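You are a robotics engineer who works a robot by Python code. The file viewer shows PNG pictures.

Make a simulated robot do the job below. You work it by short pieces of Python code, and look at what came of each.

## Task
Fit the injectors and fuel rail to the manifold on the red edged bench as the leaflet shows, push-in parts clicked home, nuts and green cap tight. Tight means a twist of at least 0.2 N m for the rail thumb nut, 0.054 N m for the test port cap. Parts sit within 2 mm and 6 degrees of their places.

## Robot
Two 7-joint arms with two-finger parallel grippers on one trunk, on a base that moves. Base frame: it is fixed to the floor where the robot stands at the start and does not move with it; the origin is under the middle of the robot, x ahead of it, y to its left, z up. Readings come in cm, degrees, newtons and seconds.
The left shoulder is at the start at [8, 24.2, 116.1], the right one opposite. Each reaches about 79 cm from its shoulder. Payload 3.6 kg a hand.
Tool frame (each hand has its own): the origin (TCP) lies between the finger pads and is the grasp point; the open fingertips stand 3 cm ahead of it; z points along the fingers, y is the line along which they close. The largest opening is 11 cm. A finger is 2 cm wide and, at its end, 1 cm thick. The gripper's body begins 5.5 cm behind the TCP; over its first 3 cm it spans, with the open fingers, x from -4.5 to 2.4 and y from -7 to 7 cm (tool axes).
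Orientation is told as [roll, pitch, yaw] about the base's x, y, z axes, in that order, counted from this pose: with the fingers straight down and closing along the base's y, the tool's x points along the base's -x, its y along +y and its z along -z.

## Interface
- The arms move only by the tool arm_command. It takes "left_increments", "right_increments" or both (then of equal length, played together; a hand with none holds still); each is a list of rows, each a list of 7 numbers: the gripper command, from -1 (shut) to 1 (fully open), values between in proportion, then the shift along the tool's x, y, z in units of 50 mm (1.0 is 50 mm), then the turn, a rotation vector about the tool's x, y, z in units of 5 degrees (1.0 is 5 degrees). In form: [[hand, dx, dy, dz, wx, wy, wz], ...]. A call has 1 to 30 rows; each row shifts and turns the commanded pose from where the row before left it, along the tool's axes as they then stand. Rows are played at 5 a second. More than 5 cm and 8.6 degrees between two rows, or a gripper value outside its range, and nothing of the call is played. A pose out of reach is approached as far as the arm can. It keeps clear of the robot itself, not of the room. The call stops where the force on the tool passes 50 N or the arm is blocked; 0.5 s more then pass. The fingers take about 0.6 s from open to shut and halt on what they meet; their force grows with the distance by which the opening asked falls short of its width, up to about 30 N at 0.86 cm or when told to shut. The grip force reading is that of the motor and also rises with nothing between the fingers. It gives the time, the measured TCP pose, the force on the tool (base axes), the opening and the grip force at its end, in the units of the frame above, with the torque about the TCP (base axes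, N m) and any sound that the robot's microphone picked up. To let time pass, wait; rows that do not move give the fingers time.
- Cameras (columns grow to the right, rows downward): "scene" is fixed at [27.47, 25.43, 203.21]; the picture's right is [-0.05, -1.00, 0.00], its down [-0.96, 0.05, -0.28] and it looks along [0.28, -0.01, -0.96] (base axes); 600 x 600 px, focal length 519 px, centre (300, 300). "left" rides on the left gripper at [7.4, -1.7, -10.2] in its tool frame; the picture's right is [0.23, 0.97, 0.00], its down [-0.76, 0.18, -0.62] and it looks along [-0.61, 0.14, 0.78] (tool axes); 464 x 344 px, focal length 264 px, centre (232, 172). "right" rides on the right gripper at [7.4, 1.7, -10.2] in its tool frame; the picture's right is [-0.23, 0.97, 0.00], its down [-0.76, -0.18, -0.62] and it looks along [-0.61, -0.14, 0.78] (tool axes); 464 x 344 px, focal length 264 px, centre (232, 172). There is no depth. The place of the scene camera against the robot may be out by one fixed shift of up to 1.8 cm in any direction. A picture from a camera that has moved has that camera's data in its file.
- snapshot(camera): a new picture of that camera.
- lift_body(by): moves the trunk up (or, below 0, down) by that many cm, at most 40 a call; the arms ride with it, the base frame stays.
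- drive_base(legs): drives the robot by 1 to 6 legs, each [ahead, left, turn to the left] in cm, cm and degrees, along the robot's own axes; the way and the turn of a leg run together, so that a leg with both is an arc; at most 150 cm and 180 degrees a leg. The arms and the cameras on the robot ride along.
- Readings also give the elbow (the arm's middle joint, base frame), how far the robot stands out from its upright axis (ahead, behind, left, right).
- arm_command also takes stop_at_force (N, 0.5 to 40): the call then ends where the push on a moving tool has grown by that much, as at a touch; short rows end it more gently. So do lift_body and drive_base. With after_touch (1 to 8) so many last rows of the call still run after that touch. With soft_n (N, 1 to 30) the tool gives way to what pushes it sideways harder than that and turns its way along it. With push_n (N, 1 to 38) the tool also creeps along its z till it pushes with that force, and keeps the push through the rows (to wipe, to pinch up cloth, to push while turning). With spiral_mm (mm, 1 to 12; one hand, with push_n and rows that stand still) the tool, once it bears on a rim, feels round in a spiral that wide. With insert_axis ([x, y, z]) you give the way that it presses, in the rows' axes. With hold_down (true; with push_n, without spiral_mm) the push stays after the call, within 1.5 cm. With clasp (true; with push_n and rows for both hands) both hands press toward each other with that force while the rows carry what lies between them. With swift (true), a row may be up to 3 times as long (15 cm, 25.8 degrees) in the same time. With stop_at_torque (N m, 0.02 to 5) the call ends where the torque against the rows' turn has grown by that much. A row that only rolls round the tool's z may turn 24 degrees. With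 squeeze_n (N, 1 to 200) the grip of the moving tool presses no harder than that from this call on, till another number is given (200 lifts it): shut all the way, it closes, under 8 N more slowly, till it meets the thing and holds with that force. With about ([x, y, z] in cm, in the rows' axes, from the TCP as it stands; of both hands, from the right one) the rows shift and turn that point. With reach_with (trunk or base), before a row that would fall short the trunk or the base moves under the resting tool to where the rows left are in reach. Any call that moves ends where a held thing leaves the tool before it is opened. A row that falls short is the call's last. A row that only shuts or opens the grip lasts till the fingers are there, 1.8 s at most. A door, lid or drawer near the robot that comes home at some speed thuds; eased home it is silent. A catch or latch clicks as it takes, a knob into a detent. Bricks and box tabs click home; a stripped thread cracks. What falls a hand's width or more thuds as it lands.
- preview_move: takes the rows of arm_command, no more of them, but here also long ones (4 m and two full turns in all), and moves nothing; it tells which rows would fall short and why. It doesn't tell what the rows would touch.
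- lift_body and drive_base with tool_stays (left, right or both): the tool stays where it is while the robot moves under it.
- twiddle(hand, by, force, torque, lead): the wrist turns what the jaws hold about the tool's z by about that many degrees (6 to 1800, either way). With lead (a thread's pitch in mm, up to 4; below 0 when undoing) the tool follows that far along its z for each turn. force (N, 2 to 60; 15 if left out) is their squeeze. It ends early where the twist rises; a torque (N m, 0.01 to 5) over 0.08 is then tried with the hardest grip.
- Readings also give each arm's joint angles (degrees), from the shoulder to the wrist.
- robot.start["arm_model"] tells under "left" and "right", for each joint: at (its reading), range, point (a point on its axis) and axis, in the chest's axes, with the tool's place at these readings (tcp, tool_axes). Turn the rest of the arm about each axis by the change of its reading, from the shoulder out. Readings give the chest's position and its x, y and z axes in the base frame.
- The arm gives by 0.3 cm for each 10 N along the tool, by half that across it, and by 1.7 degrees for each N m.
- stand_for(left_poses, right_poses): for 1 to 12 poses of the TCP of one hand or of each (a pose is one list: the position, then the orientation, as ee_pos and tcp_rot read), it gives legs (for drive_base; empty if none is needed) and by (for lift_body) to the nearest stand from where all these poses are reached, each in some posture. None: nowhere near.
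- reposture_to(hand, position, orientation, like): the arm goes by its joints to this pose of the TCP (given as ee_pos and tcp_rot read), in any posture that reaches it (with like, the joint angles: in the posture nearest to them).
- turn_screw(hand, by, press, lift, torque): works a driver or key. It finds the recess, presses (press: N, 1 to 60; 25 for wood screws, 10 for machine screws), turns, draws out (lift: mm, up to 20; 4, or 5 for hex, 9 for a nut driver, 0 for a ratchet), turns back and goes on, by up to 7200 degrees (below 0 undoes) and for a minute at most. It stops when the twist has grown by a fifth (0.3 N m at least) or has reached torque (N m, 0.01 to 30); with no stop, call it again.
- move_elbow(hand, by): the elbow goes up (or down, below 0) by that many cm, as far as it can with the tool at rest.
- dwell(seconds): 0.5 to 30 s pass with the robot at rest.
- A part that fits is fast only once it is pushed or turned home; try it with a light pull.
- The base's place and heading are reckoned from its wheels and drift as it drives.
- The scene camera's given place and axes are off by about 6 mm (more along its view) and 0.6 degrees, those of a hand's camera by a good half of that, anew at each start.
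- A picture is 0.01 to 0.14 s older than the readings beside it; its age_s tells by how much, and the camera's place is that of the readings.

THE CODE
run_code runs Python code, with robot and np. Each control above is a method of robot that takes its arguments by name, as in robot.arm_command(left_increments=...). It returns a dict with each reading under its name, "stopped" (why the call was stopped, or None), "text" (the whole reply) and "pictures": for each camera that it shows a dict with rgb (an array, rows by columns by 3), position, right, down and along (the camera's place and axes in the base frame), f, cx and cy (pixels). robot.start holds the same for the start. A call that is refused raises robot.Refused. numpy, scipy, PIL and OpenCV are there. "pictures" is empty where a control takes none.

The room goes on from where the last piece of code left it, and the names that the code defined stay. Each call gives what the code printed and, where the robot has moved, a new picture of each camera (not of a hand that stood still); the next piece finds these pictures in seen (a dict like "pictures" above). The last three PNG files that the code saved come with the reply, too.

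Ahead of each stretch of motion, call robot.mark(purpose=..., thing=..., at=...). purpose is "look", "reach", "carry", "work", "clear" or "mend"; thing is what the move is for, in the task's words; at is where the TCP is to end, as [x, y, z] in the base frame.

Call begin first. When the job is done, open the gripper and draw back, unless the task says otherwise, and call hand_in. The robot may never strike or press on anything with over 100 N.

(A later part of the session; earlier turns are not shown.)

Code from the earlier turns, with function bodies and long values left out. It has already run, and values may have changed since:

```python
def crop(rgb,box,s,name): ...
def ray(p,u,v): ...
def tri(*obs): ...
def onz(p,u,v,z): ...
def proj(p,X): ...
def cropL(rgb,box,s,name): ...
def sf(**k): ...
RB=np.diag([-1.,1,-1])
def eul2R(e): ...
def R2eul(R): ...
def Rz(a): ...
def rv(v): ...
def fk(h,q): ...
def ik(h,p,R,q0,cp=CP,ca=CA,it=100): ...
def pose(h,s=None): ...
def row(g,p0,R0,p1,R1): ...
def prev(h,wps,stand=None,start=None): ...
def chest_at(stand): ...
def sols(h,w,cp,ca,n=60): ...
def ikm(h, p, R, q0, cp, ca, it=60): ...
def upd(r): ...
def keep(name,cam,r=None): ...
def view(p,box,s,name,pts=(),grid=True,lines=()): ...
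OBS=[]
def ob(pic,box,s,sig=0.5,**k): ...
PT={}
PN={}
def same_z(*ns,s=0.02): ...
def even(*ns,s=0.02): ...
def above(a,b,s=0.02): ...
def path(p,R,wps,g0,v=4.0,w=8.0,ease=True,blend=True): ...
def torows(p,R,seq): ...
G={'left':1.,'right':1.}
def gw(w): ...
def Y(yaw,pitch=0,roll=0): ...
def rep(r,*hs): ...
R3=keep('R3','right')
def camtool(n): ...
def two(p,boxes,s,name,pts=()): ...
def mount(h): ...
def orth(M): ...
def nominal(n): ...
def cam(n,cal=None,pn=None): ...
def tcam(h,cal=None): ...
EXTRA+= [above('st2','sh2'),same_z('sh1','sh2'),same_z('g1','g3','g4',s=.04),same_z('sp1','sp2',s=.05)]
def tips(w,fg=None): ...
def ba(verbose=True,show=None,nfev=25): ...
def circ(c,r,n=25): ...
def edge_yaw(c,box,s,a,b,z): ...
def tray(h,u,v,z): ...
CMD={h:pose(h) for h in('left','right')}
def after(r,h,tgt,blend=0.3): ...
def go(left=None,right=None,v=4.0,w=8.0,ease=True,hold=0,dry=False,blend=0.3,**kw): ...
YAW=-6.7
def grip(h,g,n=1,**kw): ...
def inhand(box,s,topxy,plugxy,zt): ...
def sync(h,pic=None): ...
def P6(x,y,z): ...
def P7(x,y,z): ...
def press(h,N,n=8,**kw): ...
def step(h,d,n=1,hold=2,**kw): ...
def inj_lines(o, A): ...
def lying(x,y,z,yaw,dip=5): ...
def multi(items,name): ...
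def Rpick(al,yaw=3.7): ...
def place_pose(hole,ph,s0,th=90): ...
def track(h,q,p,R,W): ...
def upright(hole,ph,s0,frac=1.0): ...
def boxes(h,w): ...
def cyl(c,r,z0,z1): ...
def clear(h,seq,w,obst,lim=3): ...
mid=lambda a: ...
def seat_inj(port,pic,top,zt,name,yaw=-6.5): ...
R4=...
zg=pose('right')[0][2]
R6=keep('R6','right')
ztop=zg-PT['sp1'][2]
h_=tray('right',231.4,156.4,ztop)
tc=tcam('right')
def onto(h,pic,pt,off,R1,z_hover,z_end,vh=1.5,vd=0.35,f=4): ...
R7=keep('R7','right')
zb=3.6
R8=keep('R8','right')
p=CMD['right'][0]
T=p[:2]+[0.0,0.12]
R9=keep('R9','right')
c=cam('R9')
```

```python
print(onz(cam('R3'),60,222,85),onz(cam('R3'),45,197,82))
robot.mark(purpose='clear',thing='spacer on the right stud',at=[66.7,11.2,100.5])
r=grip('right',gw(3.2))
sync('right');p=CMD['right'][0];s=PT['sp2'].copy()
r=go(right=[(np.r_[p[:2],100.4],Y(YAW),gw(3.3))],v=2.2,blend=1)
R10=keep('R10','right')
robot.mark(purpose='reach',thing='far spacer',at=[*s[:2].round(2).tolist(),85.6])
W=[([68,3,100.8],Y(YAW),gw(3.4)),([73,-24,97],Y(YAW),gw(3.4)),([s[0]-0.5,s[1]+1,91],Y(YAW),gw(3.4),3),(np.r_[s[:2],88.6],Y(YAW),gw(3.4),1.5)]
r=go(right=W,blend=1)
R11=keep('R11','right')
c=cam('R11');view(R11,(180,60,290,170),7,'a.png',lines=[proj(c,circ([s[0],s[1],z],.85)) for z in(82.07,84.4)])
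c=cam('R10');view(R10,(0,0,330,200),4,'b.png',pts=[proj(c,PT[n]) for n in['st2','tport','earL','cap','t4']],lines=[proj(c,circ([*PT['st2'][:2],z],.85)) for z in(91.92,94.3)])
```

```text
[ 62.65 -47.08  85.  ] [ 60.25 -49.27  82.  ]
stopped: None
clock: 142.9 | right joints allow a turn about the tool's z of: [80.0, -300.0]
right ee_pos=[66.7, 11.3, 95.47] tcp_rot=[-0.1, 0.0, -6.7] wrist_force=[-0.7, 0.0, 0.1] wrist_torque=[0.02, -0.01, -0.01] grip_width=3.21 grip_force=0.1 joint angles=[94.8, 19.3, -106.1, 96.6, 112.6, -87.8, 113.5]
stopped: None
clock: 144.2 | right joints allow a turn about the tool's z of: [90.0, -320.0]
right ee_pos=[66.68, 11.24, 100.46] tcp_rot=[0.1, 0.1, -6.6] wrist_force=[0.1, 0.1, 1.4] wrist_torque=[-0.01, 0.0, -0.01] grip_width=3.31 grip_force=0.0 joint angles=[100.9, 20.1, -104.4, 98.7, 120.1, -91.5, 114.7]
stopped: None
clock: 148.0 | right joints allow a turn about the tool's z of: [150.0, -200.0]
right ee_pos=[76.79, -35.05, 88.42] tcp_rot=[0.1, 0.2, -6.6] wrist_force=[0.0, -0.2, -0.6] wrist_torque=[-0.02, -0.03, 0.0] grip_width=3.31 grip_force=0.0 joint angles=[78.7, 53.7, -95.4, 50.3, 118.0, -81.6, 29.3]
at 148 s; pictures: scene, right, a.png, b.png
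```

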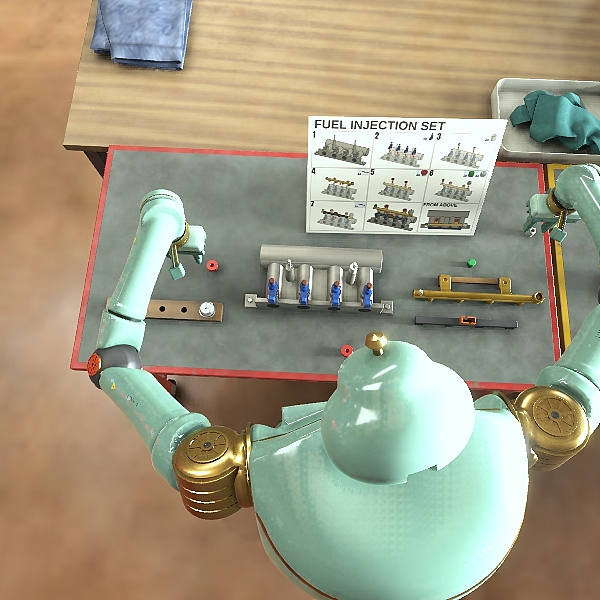

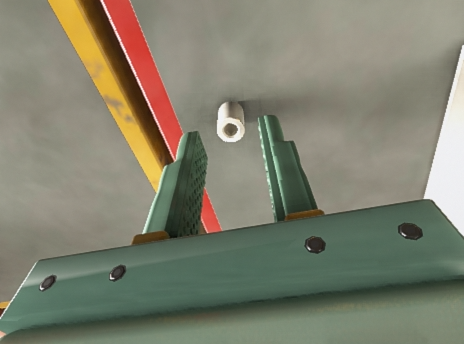

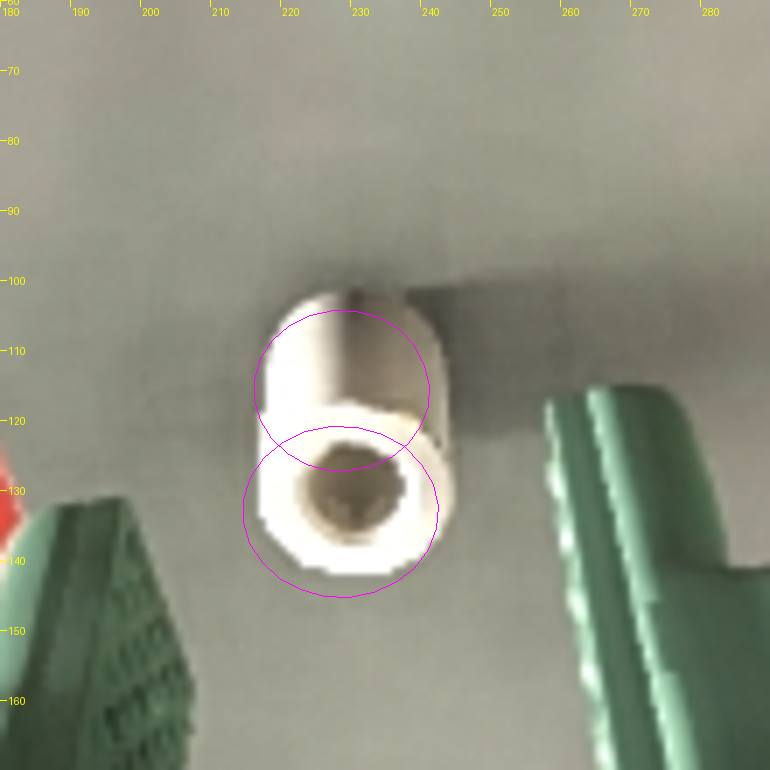

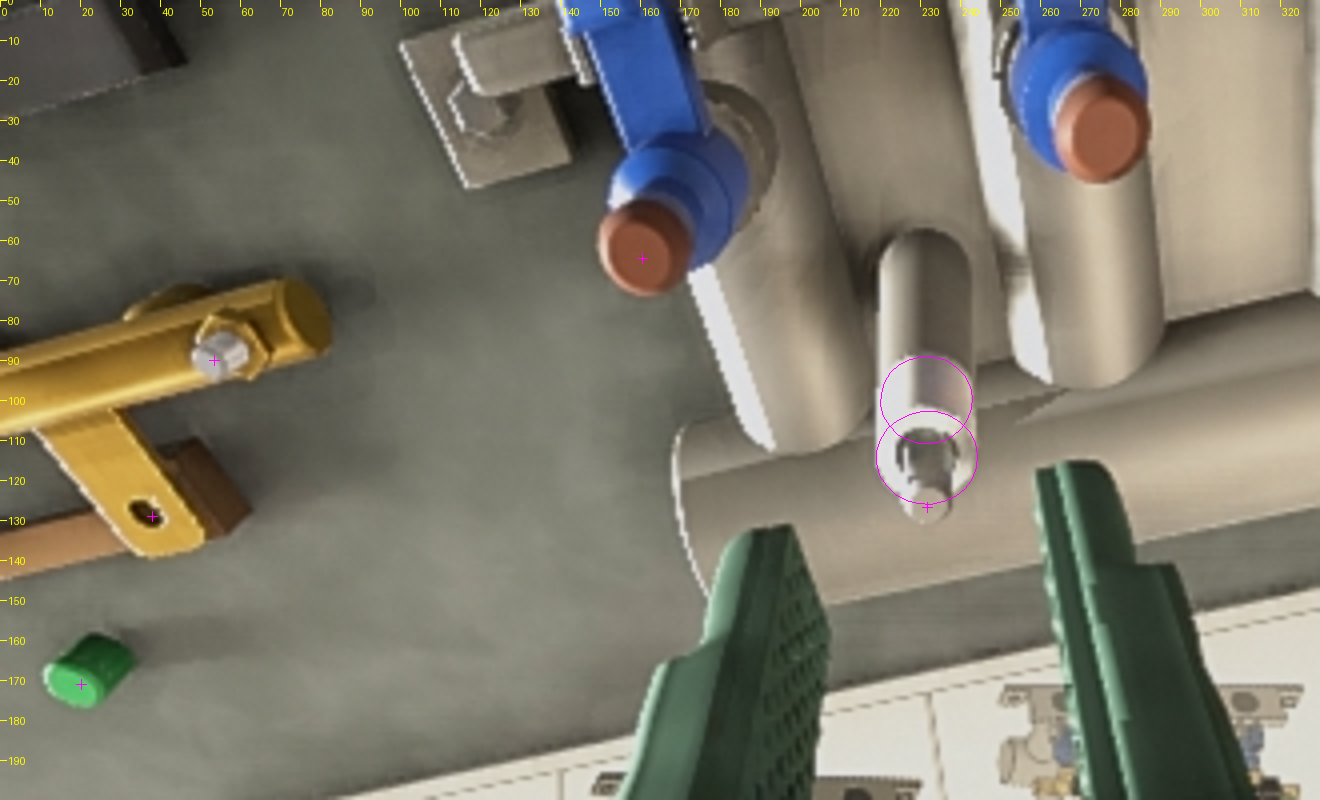

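```python
ob('R10',(0,0),4,t4=(641,255),t3=(1106,130),tport=(211,359),earL=(147,513),cap=(74,684),st2=(928,502))
ob('R11',(180,60),7,sp2=(355,488))
EXTRA.append(lambda D:(D['sp1'][2]-84.35)/0.08)
EXTRA.append(above('t3','p3',.05));EXTRA.append(same_z('t2','t3',s=.03))
ba(show=['sp1','sp2','st1','st2','sh1','cap','earL','earR','tport'])
sync('right','R11');s=PT['sp2'].copy()
r=go(right=[(np.r_[s[:2],87.3],Y(YAW),gw(3.3)),(np.r_[s[:2],85.6],Y(YAW),gw(3.1))],v=1.0,blend=0.5)
r=grip('right',-1);zg=pose('right')[0][2];zb=zg-82.07
S1=PT['st1'].copy()
robot.mark(purpose='carry',thing='spacer to the left stud',at=[*S1[:2].round(2).tolist(),95.4])
W=[(np.r_[s[:2],89],Y(YAW),-1,1.5),([74,-29,96],Y(-3),-1,3),([69,-2,101.5],Y(5),-1),([68,18,101.5],Y(12),-1),([S1[0],S1[1]-1,101],Y(15),-1,2),([S1[0],S1[1],100.3],Y(15),-1,1)]
go(right=W,v=3.5,dry=True)
r=go(right=W,v=3.5,blend=1)
R12=keep('R12','right');c=cam('R12');print(nominal('R12')[2])
view(R12,(190,60,290,175),8,'b.png',pts=[proj(c,PT['st1']),proj(c,PT['sh1'])],lines=[proj(c,circ(PT['sh1'],.9))])
```

```text
left [-0.21 -0.2  -0.33  0.04  0.18 -0.06] [0.03 0.07 0.08 0.08 0.06 0.05]
right [ 0.04 -0.36 -0.18  0.12 -0.01  0.38] [0.03 0.07 0.07 0.08 0.07 0.06]
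fing [-0.018, 0.009, 0.016] [0.01 0.11 0.  ] chi2 203.3 356
cap [ 69.58 -19.01  83.67] [0.09 0.13 0.18]
earL [ 65.51 -11.81  83.9 ] [0.06 0.05 0.12]
earR [ 63.84 -26.11  83.88] [0.08 0.08 0.13]
sh1 [68.33 25.6  91.99] [0.04 0.03 0.11]
sp1 [ 48.61 -19.94  84.31] [0.05 0.04 0.07]
sp2 [ 76.68 -35.12  84.32] [0.08 0.06 0.09]
st1 [68.33 25.6  96.06] [0.04 0.03 0.1 ]
st2 [66.63 11.31 96.04] [0.04 0.02 0.11]
tport [62.2  -4.75 86.54] [0.05 0.04 0.11]
stopped: None
clock: 149.3 | right joints allow a turn about the tool's z of: [150.0, -200.0]
right ee_pos=[76.58, -35.31, 85.86] tcp_rot=[-0.4, -0.1, -7.0] wrist_force=[0.2, 0.0, 0.3] wrist_torque=[0.02, -0.02, -0.02] grip_width=3.07 grip_force=0.0 joint angles=[75.5, 51.7, -94.9, 46.9, 116.8, -77.9, 27.1]
stopped: None
clock: 150.0 | right joints allow a turn about the tool's z of: [150.0, -200.0]
right ee_pos=[76.57, -35.31, 85.85] tcp_rot=[-0.4, -0.1, -7.1] wrist_force=[-0.3, 0.4, 0.2] wrist_torque=[0.0, -0.05, -0.02] grip_width=1.54 grip_force=30.1 joint angles=[75.5, 51.7, -94.9, 46.9, 116.8, -77.9, 27.2]
25 every row is in reach
stopped: None
clock: 155.6 | right joints allow a turn about the tool's z of: [110.0, -280.0]
right ee_pos=[68.47, 25.41, 100.55] tcp_rot=[0.2, 0.0, 15.1] wrist_force=[0.5, -0.3, -0.5] wrist_torque=[-0.03, 0.01, -0.01] grip_width=1.54 grip_force=30.1 joint angles=[96.1, -6.4, -99.4, 67.0, 123.7, -97.6, 91.0]
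[ 68.54  25.4  100.59]
at 156 s; pictures: scene, right, b.png
```

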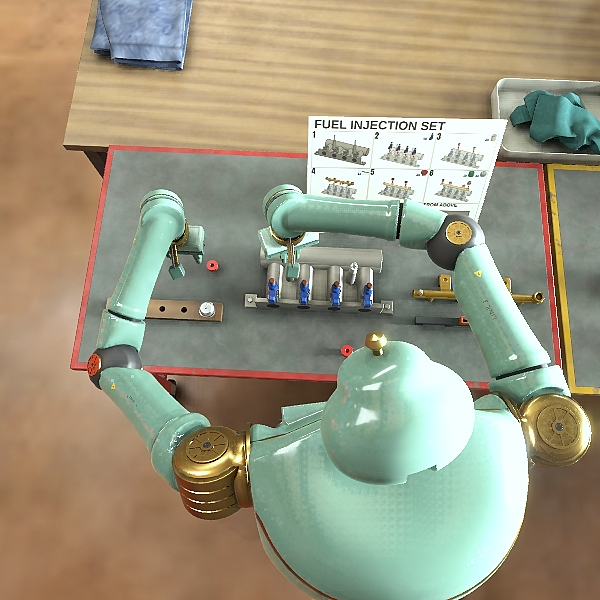

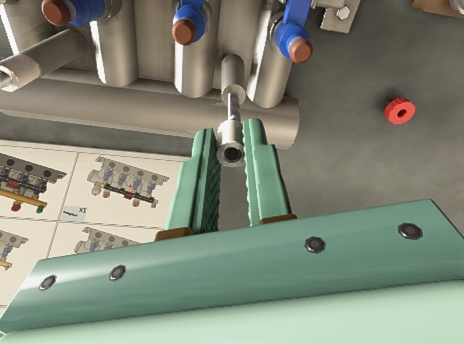

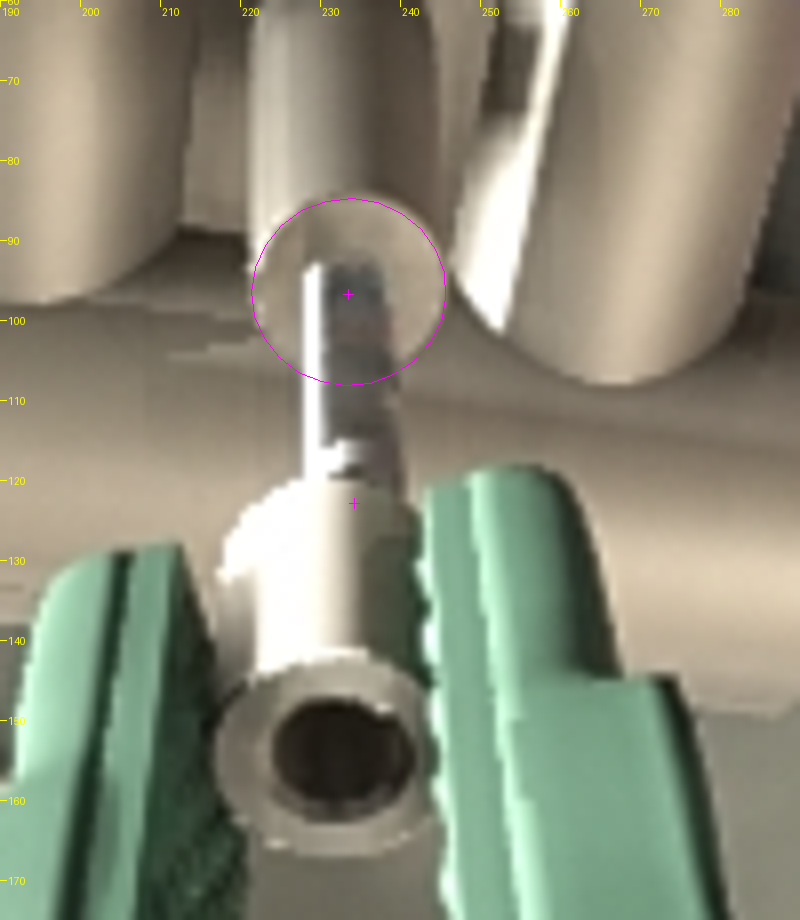

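```python
ob('R12',(190,60),8,sh1=(345,289))
ba(verbose=False)
ht=tray('right',232,154.6,zb-2.28);hb=tray('right',231.6,119.7,zb)-[0.85,0,0];print(ht,hb)
off=(ht+hb)/2;p=sync('right','R12');R1=Y(15)
T=PT['st1']-R1@np.array([off[0],off[1],0]);print(p,T)
r=go(right=[([T[0],T[1],96+zb+0.3],R1,-1,0.2),([T[0],T[1],96+zb-0.8],R1,-1,0.25),([T[0],T[1],91.92+zb-0.3],R1,-1,0.45)],ease=False,stop_at_force=6,blend=1)
R13=keep('R13','right');c=cam('R13')
view(R13,(190,60,290,175),8,'b.png',pts=[proj(c,PT['st1']),proj(c,PT['sh1'])],lines=[proj(c,circ(PT['sh1'],.9))])
```

```text
[-0.09  0.02  1.5 ] [-0.07  0.21  3.78]
[ 68.56  25.42 100.6 ] [68.27 25.46 96.06]
stopped: stopped in row 15 (right hand): the force on the tool changed by as much as was asked; the commanded pose now lies on the row's line, as far along as the tool got
clock: 159.1 | right joints allow a turn about the tool's z of: [110.0, -270.0] | stopped in row 15 (right hand): the force on the tool changed by as much as was asked; the commanded pose now lies on the row's line, as far along as the tool got
right ee_pos=[68.26, 25.59, 96.41] tcp_rot=[0.2, -0.1, 15.1] wrist_force=[2.5, 2.3, -0.3] wrist_torque=[0.04, -0.06, 0.01] grip_width=1.54 grip_force=30.0 joint angles=[91.5, -7.0, -101.1, 66.1, 118.3, -93.8, 89.7]
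at 159 s; pictures: scene, right, b.png
```

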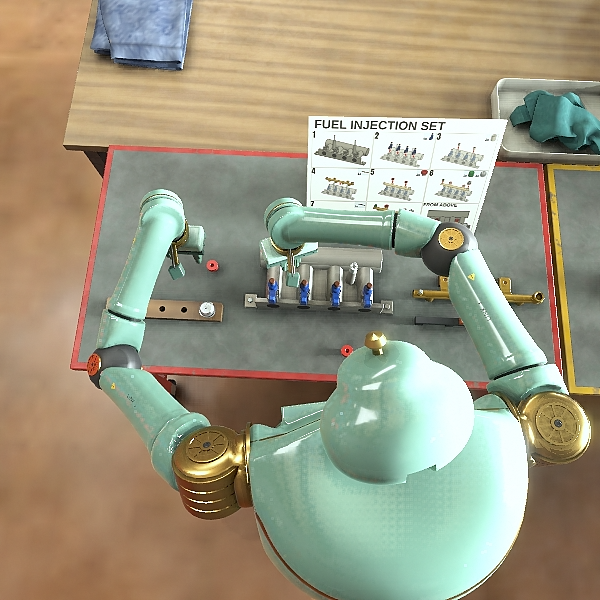

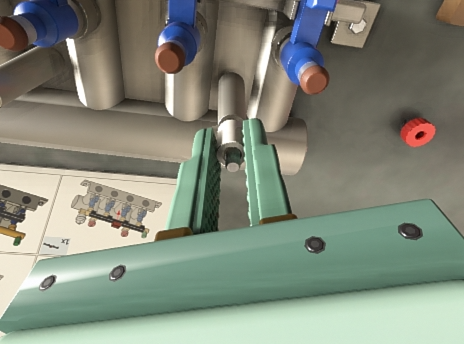

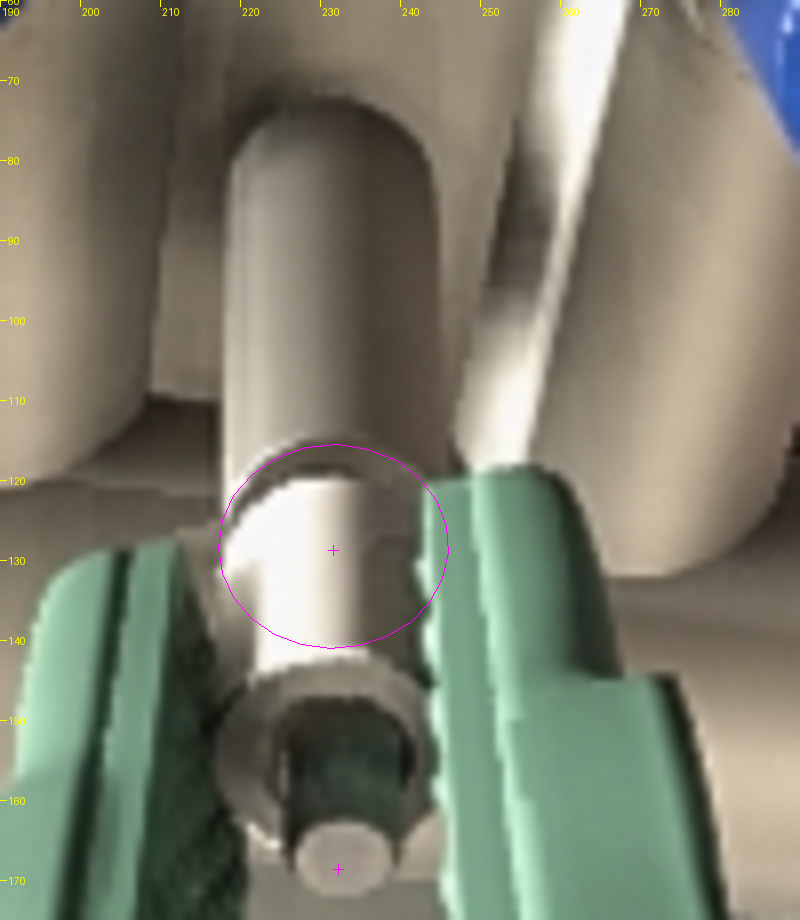

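```python
sync('right');p=CMD['right'][0];T=p[:2]+[0.07,0.07]
r=go(right=[([T[0],T[1],p[2]-0.2],R1,-1,0.2),([T[0],T[1],91.92+zb-0.25],R1,-1,0.3)],ease=False,stop_at_force=6,blend=1)
if pose('right')[0][2]<91.92+zb+0.2:
    robot.mark(purpose='clear',thing='spacer on the left stud',at=[68.3,25.6,100.6])
    r=grip('right',gw(3.2))
    sync('right');p=CMD['right'][0]
    r=go(right=[(np.r_[p[:2],100.6],R1,gw(3.4))],v=2.2,blend=1)
    R14=keep('R14','right');c=cam('R14')
    view(R14,(0,0,330,200),4,'b.png',pts=[proj(c,PT[n]) for n in['st1','st2','t2','t3']],lines=[proj(c,circ([*PT[n][:2],z],.85)) for z in(91.95,94.25) for n in('st1','st2')])
view(R3,(120,80,464,200),3.9,'a.png');view(R4,(200,120,464,230),5,'c.png')
```

```text
stopped: None
clock: 160.3 | right joints allow a turn about the tool's z of: [110.0, -270.0]
right ee_pos=[68.1, 25.56, 95.8] tcp_rot=[-0.4, 0.1, 14.8] wrist_force=[-0.6, 0.4, 4.4] wrist_torque=[-0.04, 0.01, -0.02] grip_width=1.54 grip_force=30.0 joint angles=[90.7, -7.8, -101.6, 64.5, 118.0, -93.7, 89.5]
stopped: None
clock: 161.5 | right joints allow a turn about the tool's z of: [110.0, -270.0]
right ee_pos=[68.22, 25.56, 95.72] tcp_rot=[-0.4, 0.2, 14.8] wrist_force=[-0.9, -0.2, 0.0] wrist_torque=[0.0, -0.03, -0.02] grip_width=3.19 grip_force=0.1 joint angles=[90.6, -7.9, -101.5, 64.3, 118.1, -93.8, 89.4]
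stopped: None
clock: 162.8 | right joints allow a turn about the tool's z of: [110.0, -280.0]
right ee_pos=[68.31, 25.66, 100.33] tcp_rot=[0.1, -0.1, 15.2] wrist_force=[-0.1, 0.1, 0.8] wrist_torque=[-0.01, -0.01, 0.0] grip_width=3.4 grip_force=0.1 joint angles=[95.7, -6.4, -99.1, 67.7, 123.1, -97.6, 91.7]
at 163 s; pictures: scene, right, b.png, a.png, c.png
```

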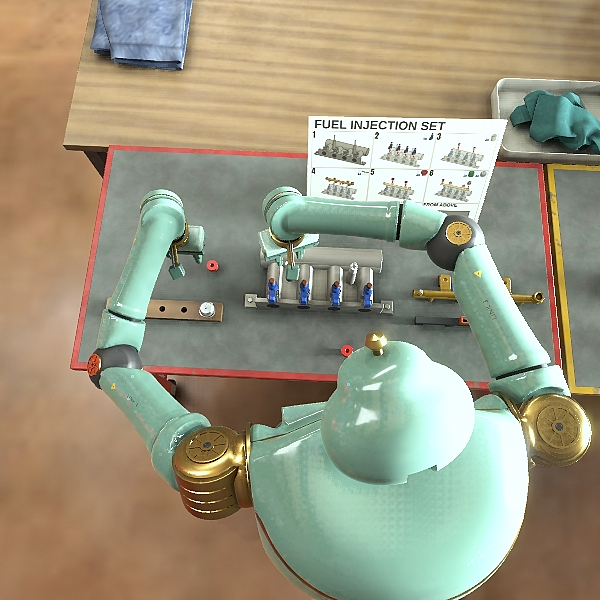

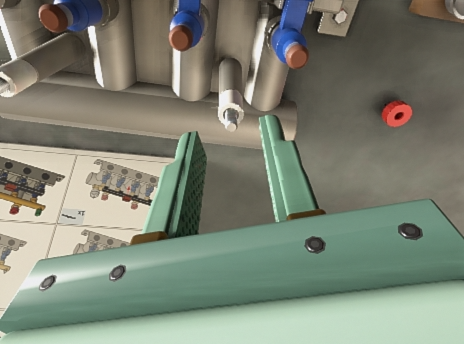

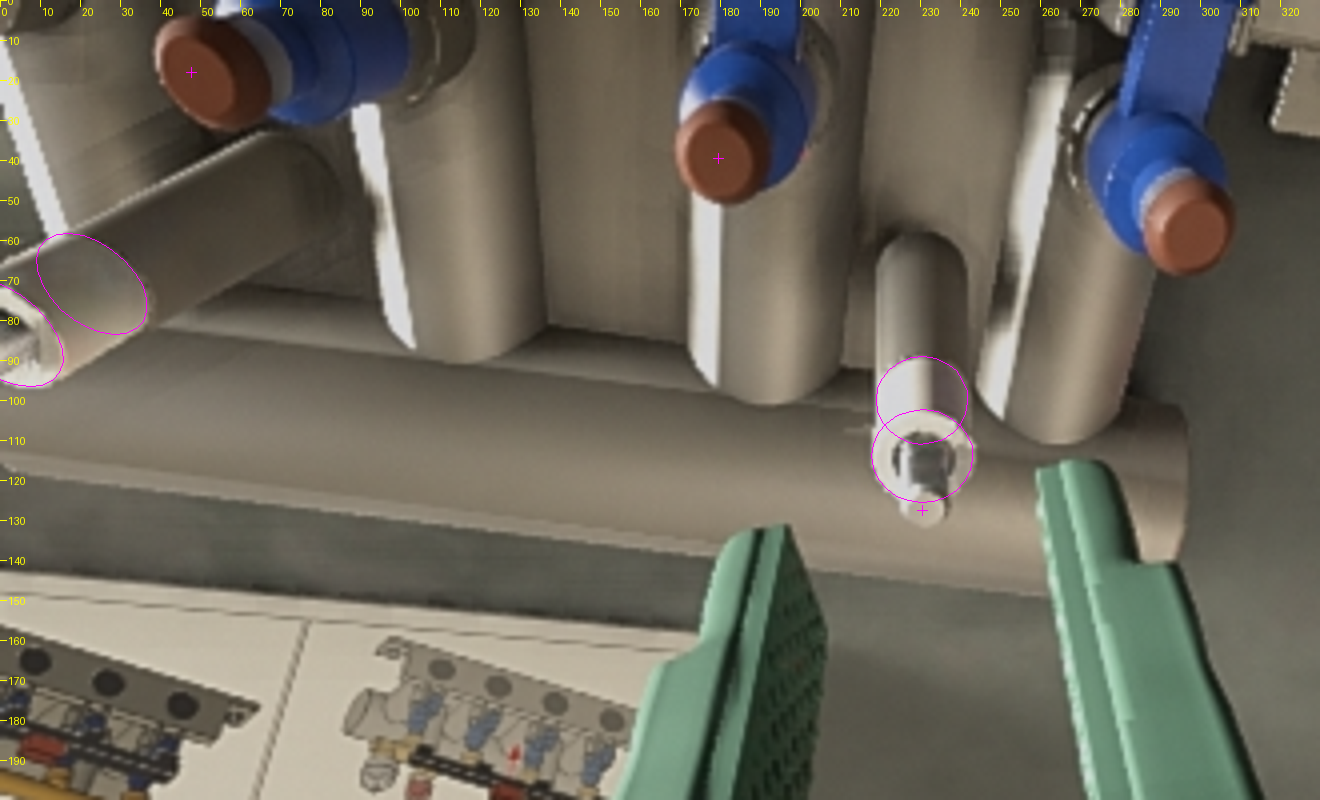

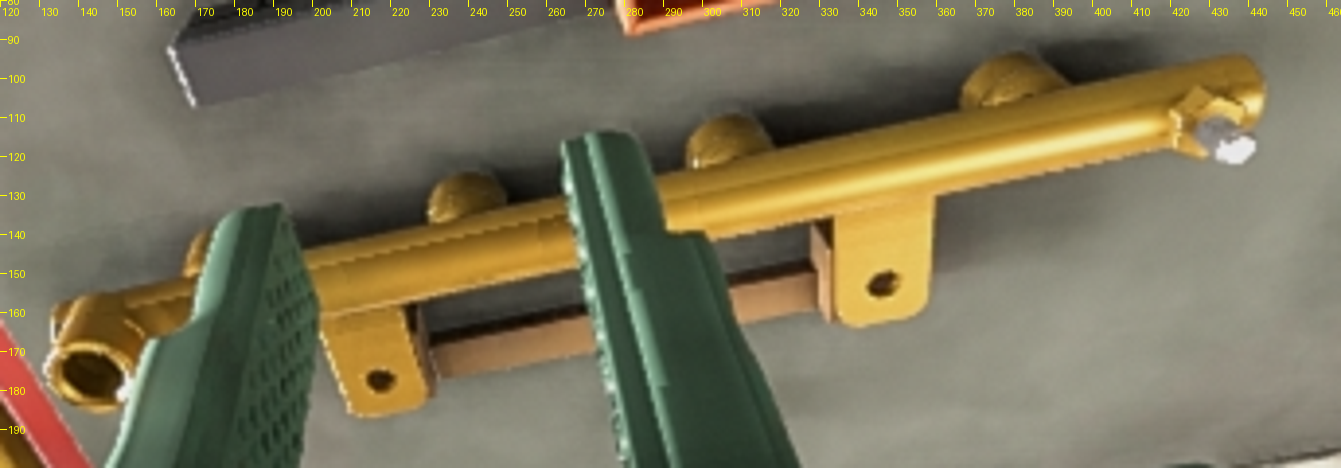

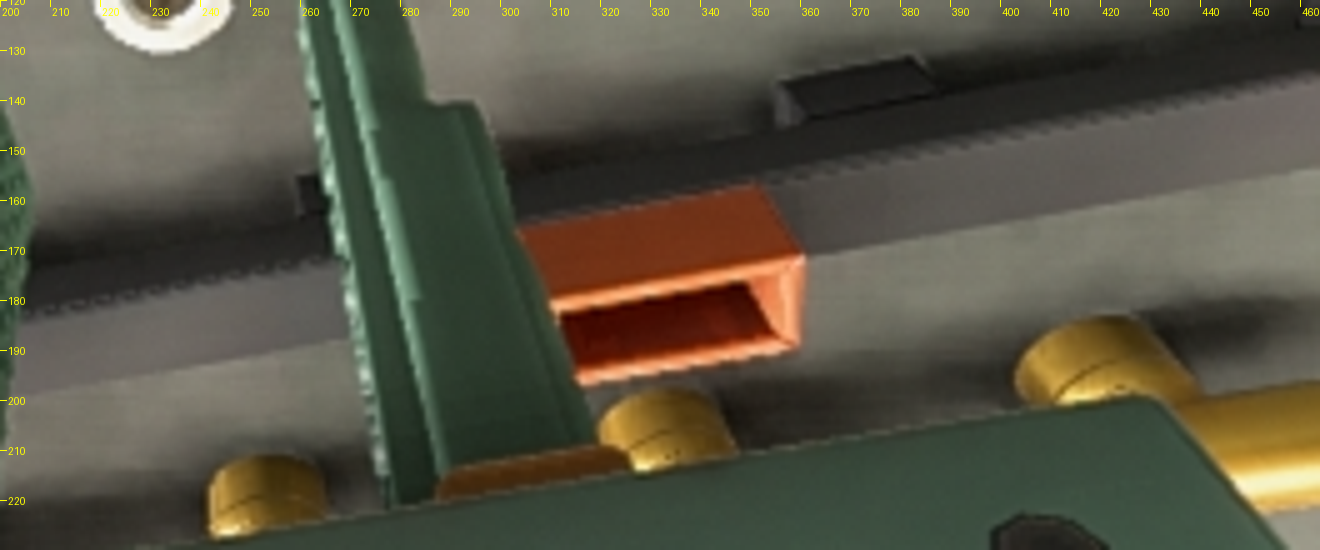

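```python
ob('R14',(0,0),4,t3=(196,70),t2=(718,155),t1=(1196,234),st1=(924,508))
EXTRA.append(above('t1','p1',.05));EXTRA.append(same_z('t2','t1',s=.03))
ba(show=['t1','t2','t3','t4','st1','st2','earL','earR','tport','sock'])
def rail_lines(o,A,zt=2.25):
    # o: mid point between the cups at their bottom, A: x toward the ears, y along the tube to the left, z up
    L=[]
    for y in(-10.8,-3.6,3.6,10.8):
        L+=[circ([0,y,0],1.05),circ([0,y,1.2],1.05)]
    a=np.linspace(0,2*np.pi,17)
    for y in(-14.5,0,14.8): L.append(np.c_[.85*np.cos(a),y+0*a,zt+.85*np.sin(a)])
    L+=[np.array([[0,-14.5,zt+.85],[0,14.8,zt+.85]])]
    for y in(-7.2,7.2): L.append(circ([4,y,1.83],.45))
    return [o+l@A.T for l in L]
d=PT['earL']-PT['earR'];ry=np.degrees(np.arctan2(d[1],d[0]))-90;RA=Rz(ry);RO=(PT['earL']+PT['earR'])/2-RA@[4,0,0];RO[2]=82.07;print(ry,RO,RA.T@(PT['tport']-RO),RA.T@(PT['sock']-RO))
for sh in(0,1,1.5): print(sh,proj(tcam('right'),[7.2-sh,-4,1.7]),proj(tcam('right'),[7.2-sh,-4,4]))
GR=RO+RA@[0,-1,0]
robot.mark(purpose='reach',thing='fuel rail',at=[*GR[:2].round(2).tolist(),85.7])
W=[([66.5,15,101],Y(30),gw(3.6)),([62,-8,98],Y(68),gw(3.8)),([GR[0],GR[1]+1,92],Y(ry+90),gw(3.8),3),([GR[0],GR[1],89.5],Y(ry+90),gw(3.8),1.5)]
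go(right=W,dry=True)
r=go(right=W,blend=1)
R15=keep('R15','right');c=cam('R15')
view(R15,(60,0,400,220),3.9,'a.png',lines=[proj(c,l) for l in rail_lines(RO,RA)])
c=cam('R3');view(R3,(120,80,464,200),3.9,'b.png',lines=[proj(c,l) for l in rail_lines(RO,RA)])
```

```text
left [-0.21 -0.21 -0.32  0.04  0.18 -0.06] [0.03 0.07 0.07 0.08 0.06 0.05]
right [ 0.04 -0.35 -0.18  0.13 -0.02  0.36] [0.02 0.07 0.07 0.08 0.07 0.06]
fing [-0.019, 0.003, 0.016] [0.01 0.11 0.  ] chi2 208.2 369
earL [ 65.51 -11.81  83.9 ] [0.06 0.05 0.12]
earR [ 63.84 -26.11  83.88] [0.08 0.08 0.13]
sock [ 59.26 -32.46  86.18] [0.24 0.28 0.44]
st1 [68.32 25.6  96.05] [0.04 0.02 0.1 ]
st2 [66.63 11.31 96.04] [0.04 0.02 0.1 ]
t1 [64.77 29.63 93.73] [0.04 0.03 0.11]
t2 [63.92 22.51 93.74] [0.04 0.03 0.1 ]
t3 [63.05 15.37 93.75] [0.04 0.03 0.1 ]
t4 [62.25  8.23 93.74] [0.04 0.03 0.11]
tport [62.19 -4.75 86.54] [0.05 0.04 0.11]
-6.645976597027655 [ 60.7  -18.5   82.07] [-0.11 13.83  4.47] [  0.18 -14.04   4.11]
0 [90.69 23.86] [111.27  14.83]
1 [103.95  50.13] [121.7   37.85]
1.5 [110.04  62.21] [126.56  48.56]
16 every row is in reach
stopped: None
clock: 166.6 | right joints allow a turn about the tool's z of: [180.0, -160.0]
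right ee_pos=[60.42, -19.59, 89.75] tcp_rot=[0.0, -0.2, 83.4] wrist_force=[-0.8, -0.3, 0.7] wrist_torque=[0.01, 0.02, 0.01] grip_width=3.83 grip_force=0.1 joint angles=[73.3, 73.9, -94.4, 116.7, 95.7, -82.8, -9.9]
at 167 s; pictures: scene, right, a.png, b.png
```

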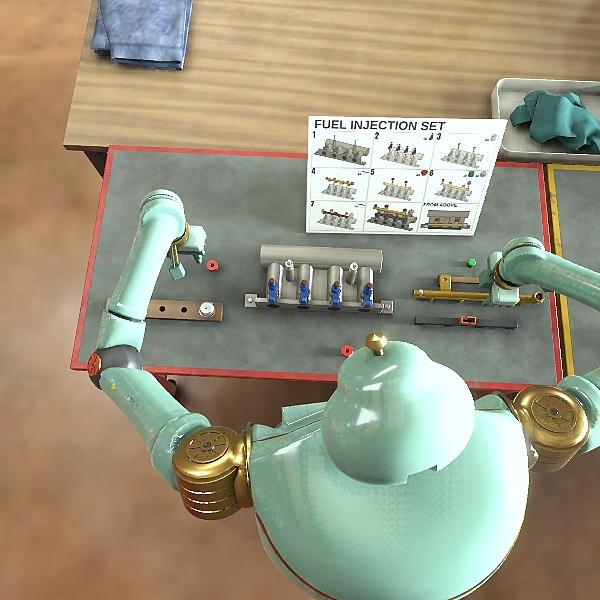

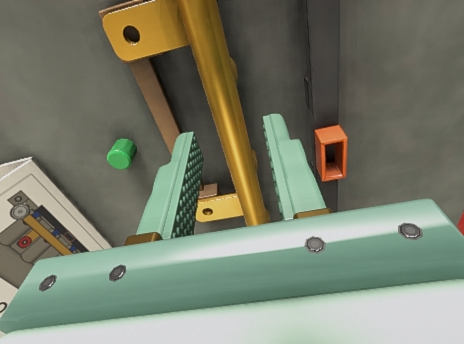

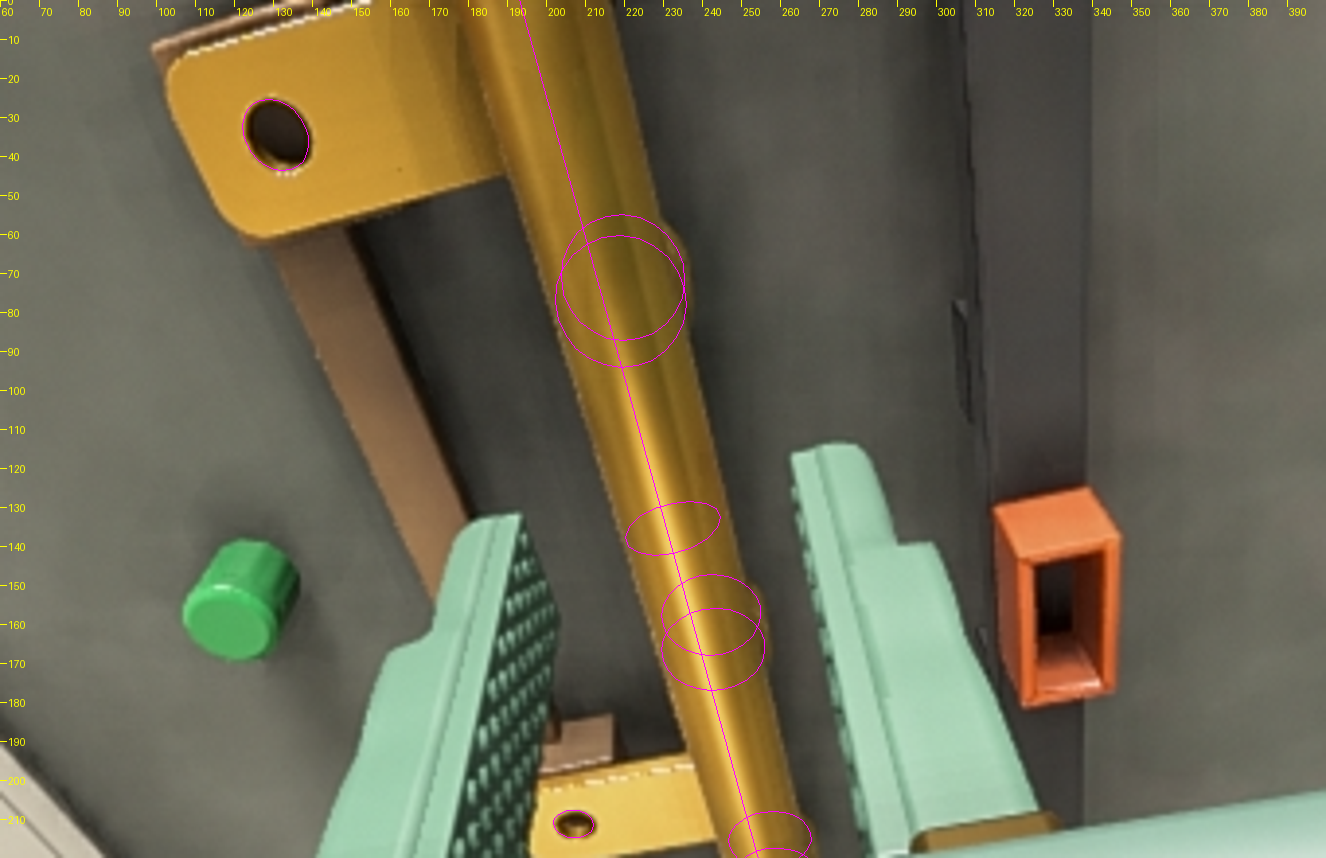

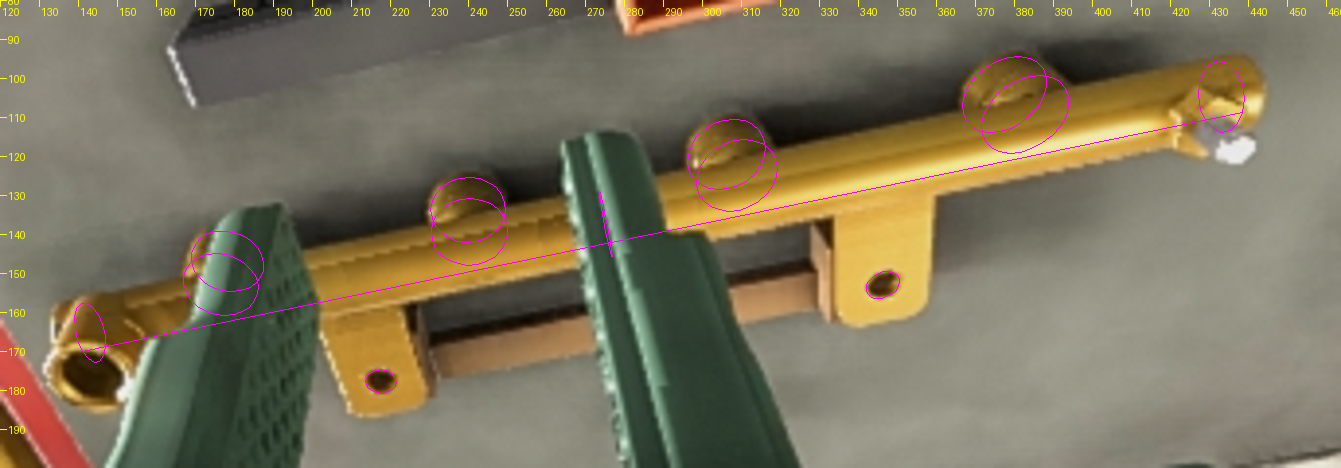

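```python
ob('R15',(60,0),3.9,earR=(278,136),earL=(575,825),cap=(226,623),orange=(1070,624))
ba(show=['earL','earR','cap','orange']);print(PN['R15'])
d=PT['earL']-PT['earR'];ry=np.degrees(np.arctan2(d[1],d[0]))-90;RA=Rz(ry);RO=(PT['earL']+PT['earR'])/2-RA@[4.04,0,0];RO[2]=82.07;print(ry,RO,np.linalg.norm(d))
GR=RO+RA@[0,-1,0];sync('right','R15');RG=Y(ry+90)
r=go(right=[(np.r_[GR[:2],88],RG,gw(3.6)),(np.r_[GR[:2],85.7],RG,gw(3.3))],v=1.2,blend=0.5)
r=grip('right',-1)
R16=keep('R16','right');pg=nominal('R16')[2];Rg=pose('right')[1]
eR_t=Rg.T@(PT['earR']-pg);eL_t=Rg.T@(PT['earL']-pg);print(eR_t,eL_t)
c=cam('R16');view(R16,(60,0,400,220),3.9,'a.png',lines=[proj(c,l) for l in rail_lines(RO,RA)])
```

```text
left [-0.21 -0.21 -0.32  0.04  0.18 -0.06] [0.03 0.07 0.07 0.08 0.06 0.05]
right [ 0.04 -0.36 -0.17  0.12 -0.02  0.36] [0.02 0.07 0.07 0.08 0.07 0.06]
fing [-0.019, 0.004, 0.015] [0.01 0.1  0.  ] chi2 214.0 377
cap [ 69.66 -19.09  83.63] [0.05 0.05 0.11]
earL [ 65.5  -11.8   83.92] [0.04 0.04 0.11]
earR [ 63.82 -26.09  83.91] [0.05 0.04 0.11]
orange [ 54.77 -15.12  85.69] [0.04 0.04 0.11]
[ 0.01  0.02 -0.01  0.01  0.02 -0.02]
-6.700732271342801 [ 60.64 -18.47  82.07] 14.380154103110243
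stopped: None
clock: 168.3 | right joints allow a turn about the tool's z of: [180.0, -160.0]
right ee_pos=[60.55, -19.39, 85.74] tcp_rot=[0.1, 0.2, 83.4] wrist_force=[0.7, 0.6, -0.5] wrist_torque=[-0.02, 0.01, -0.04] grip_width=3.36 grip_force=0.2 joint angles=[68.6, 70.1, -95.5, 111.9, 90.0, -77.3, -11.0]
stopped: None
clock: 168.9 | right joints allow a turn about the tool's z of: [180.0, -160.0]
right ee_pos=[60.52, -19.38, 85.73] tcp_rot=[0.1, 0.2, 83.4] wrist_force=[1.5, 0.3, 0.7] wrist_torque=[0.02, 0.0, -0.03] grip_width=1.83 grip_force=30.4 joint angles=[68.5, 70.1, -95.5, 112.0, 89.9, -77.3, -11.0]
[ 6.3  -4.06  1.74] [-8.08 -4.09  1.68]
at 169 s; pictures: scene, right, a.png
```

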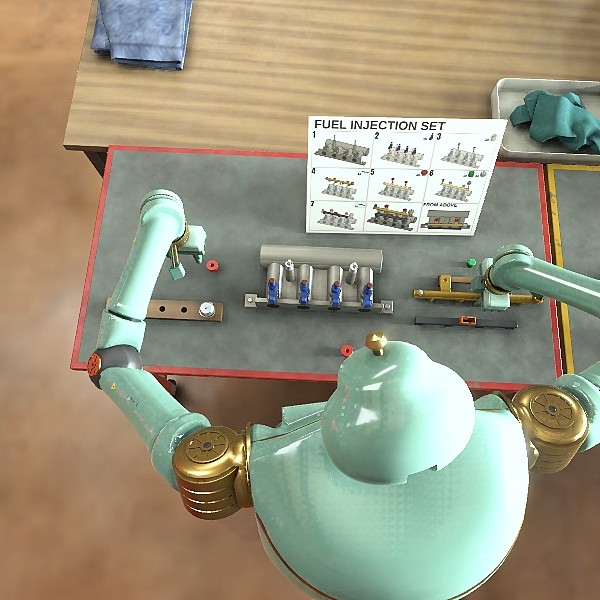

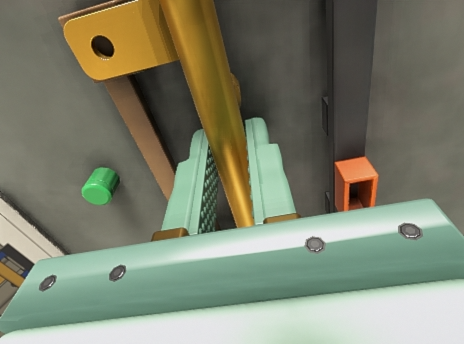

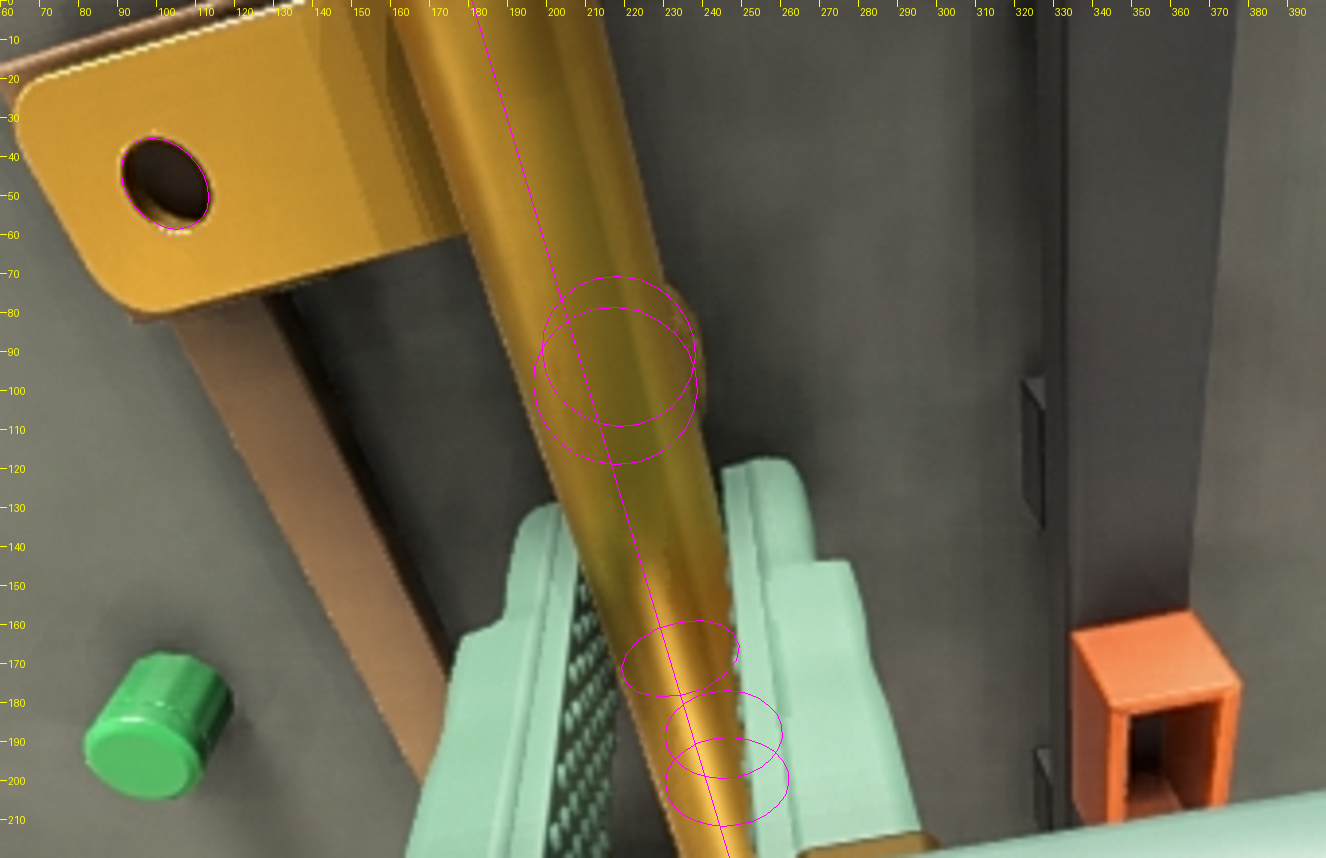

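```python
def rail_target(eR,eL):
    dw=PT['st1']-PT['st2'];v=RB@(eL-eR)
    yaw=np.degrees(np.arctan2(dw[1],dw[0])-np.arctan2(v[1],v[0]));R1=Y(yaw)
    T=(PT['st1']+PT['st2'])/2-R1@((eL+eR)/2);return T,R1,yaw
TR,RR,yw=rail_target(eR_t,eL_t);print(TR,yw)
robot.mark(purpose='carry',thing='fuel rail',at=[*TR[:2].round(2).tolist(),96.4])
p=CMD['right'][0]
W=[(p+[0,0,3],RG,-1,1.2),(p+[0.5,1,11],RG,-1,2.5),([61.8,-10,100.2],RG,-1,3),([TR[0],TR[1]-2,100.2],RR,-1,3),([TR[0],TR[1],99.1],RR,-1,1.2)]
go(right=W,dry=True)
r=go(right=W,blend=1)
R17=keep('R17','right');c=cam('R17');tc=tcam('right')
view(R17,(40,0,260,140),6,'a.png',pts=[proj(c,PT['st2']),proj(tc,eR_t)],lines=[proj(c,circ([*PT['st2'][:2],94.25],.85)),proj(tc,circ(eR_t,.45))])
print(nominal('R17')[2])
```

```text
[63.32 18.04 97.75] 83.37044849962425
21 every row is in reach
stopped: None
clock: 173.5 | right joints allow a turn about the tool's z of: [180.0, -230.0]
right ee_pos=[63.36, 18.2, 98.82] tcp_rot=[-0.3, 0.1, 83.1] wrist_force=[-0.5, -0.2, -3.6] wrist_torque=[-0.02, -0.02, 0.03] grip_width=1.83 grip_force=29.9 joint angles=[90.4, 9.9, -95.2, 95.4, 115.5, -101.9, 37.8]
[63.33 18.18 98.79]
at 173 s; pictures: scene, right, a.png
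```

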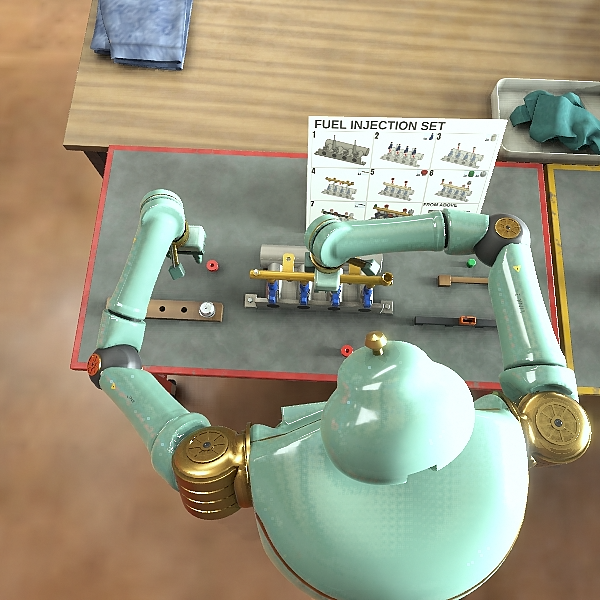

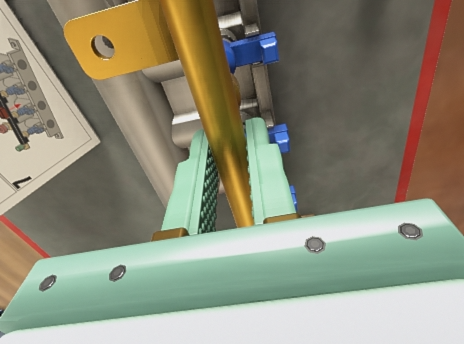

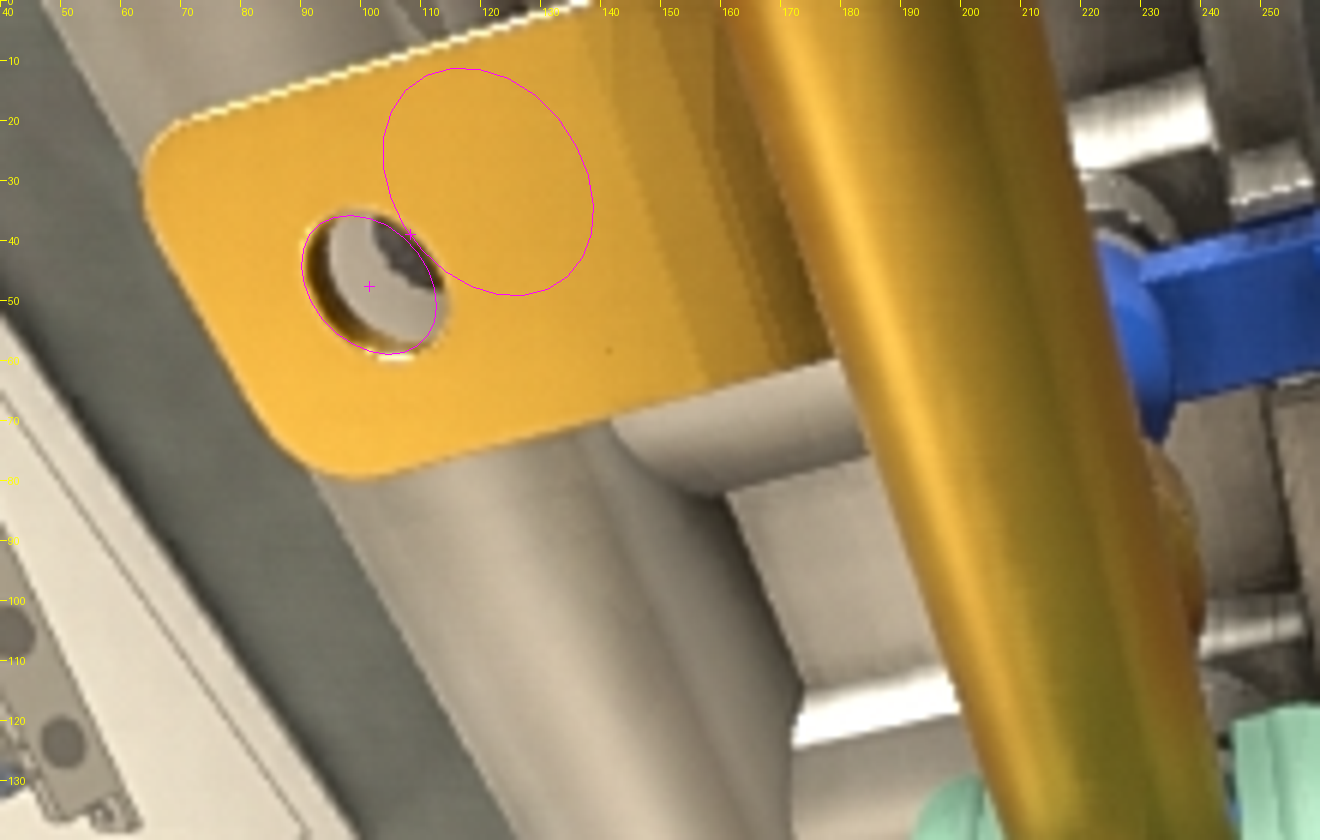

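```python
eR_t=tray('right',102.5,47.3,1.74);eL_t=eL_t+[0,0.02,0];print(eR_t)
TR,RR,yw=rail_target(eR_t,eL_t);print(TR,yw)
sync('right','R17');pc,Rc=CMD['right'];CMD['right']=(pc+[0,-0.03,0],Rc)
r=go(right=[([TR[0],TR[1],98.45],RR,-1,0.2),([TR[0],TR[1],97.4],RR,-1,0.22)],ease=False,stop_at_force=5,blend=1)
R18=keep('R18','right');c=cam('R18')
view(R18,(40,0,260,140),6,'a.png',pts=[proj(c,PT['st2']),proj(tc,eR_t)],lines=[proj(c,circ(PT['st2'],.33))])
```

```text
[ 6.31 -4.02  1.74]
[63.36 18.03 97.75] 83.4714132862763
stopped: None
clock: 175.2 | right joints allow a turn about the tool's z of: [180.0, -230.0]
right ee_pos=[63.53, 18.02, 97.61] tcp_rot=[0.4, 0.1, 83.1] wrist_force=[0.4, 0.7, -4.0] wrist_torque=[0.01, 0.01, 0.05] grip_width=1.83 grip_force=30.0 joint angles=[88.8, 10.0, -95.5, 94.4, 114.2, -101.1, 36.4]
at 175 s; pictures: scene, right, a.png
```

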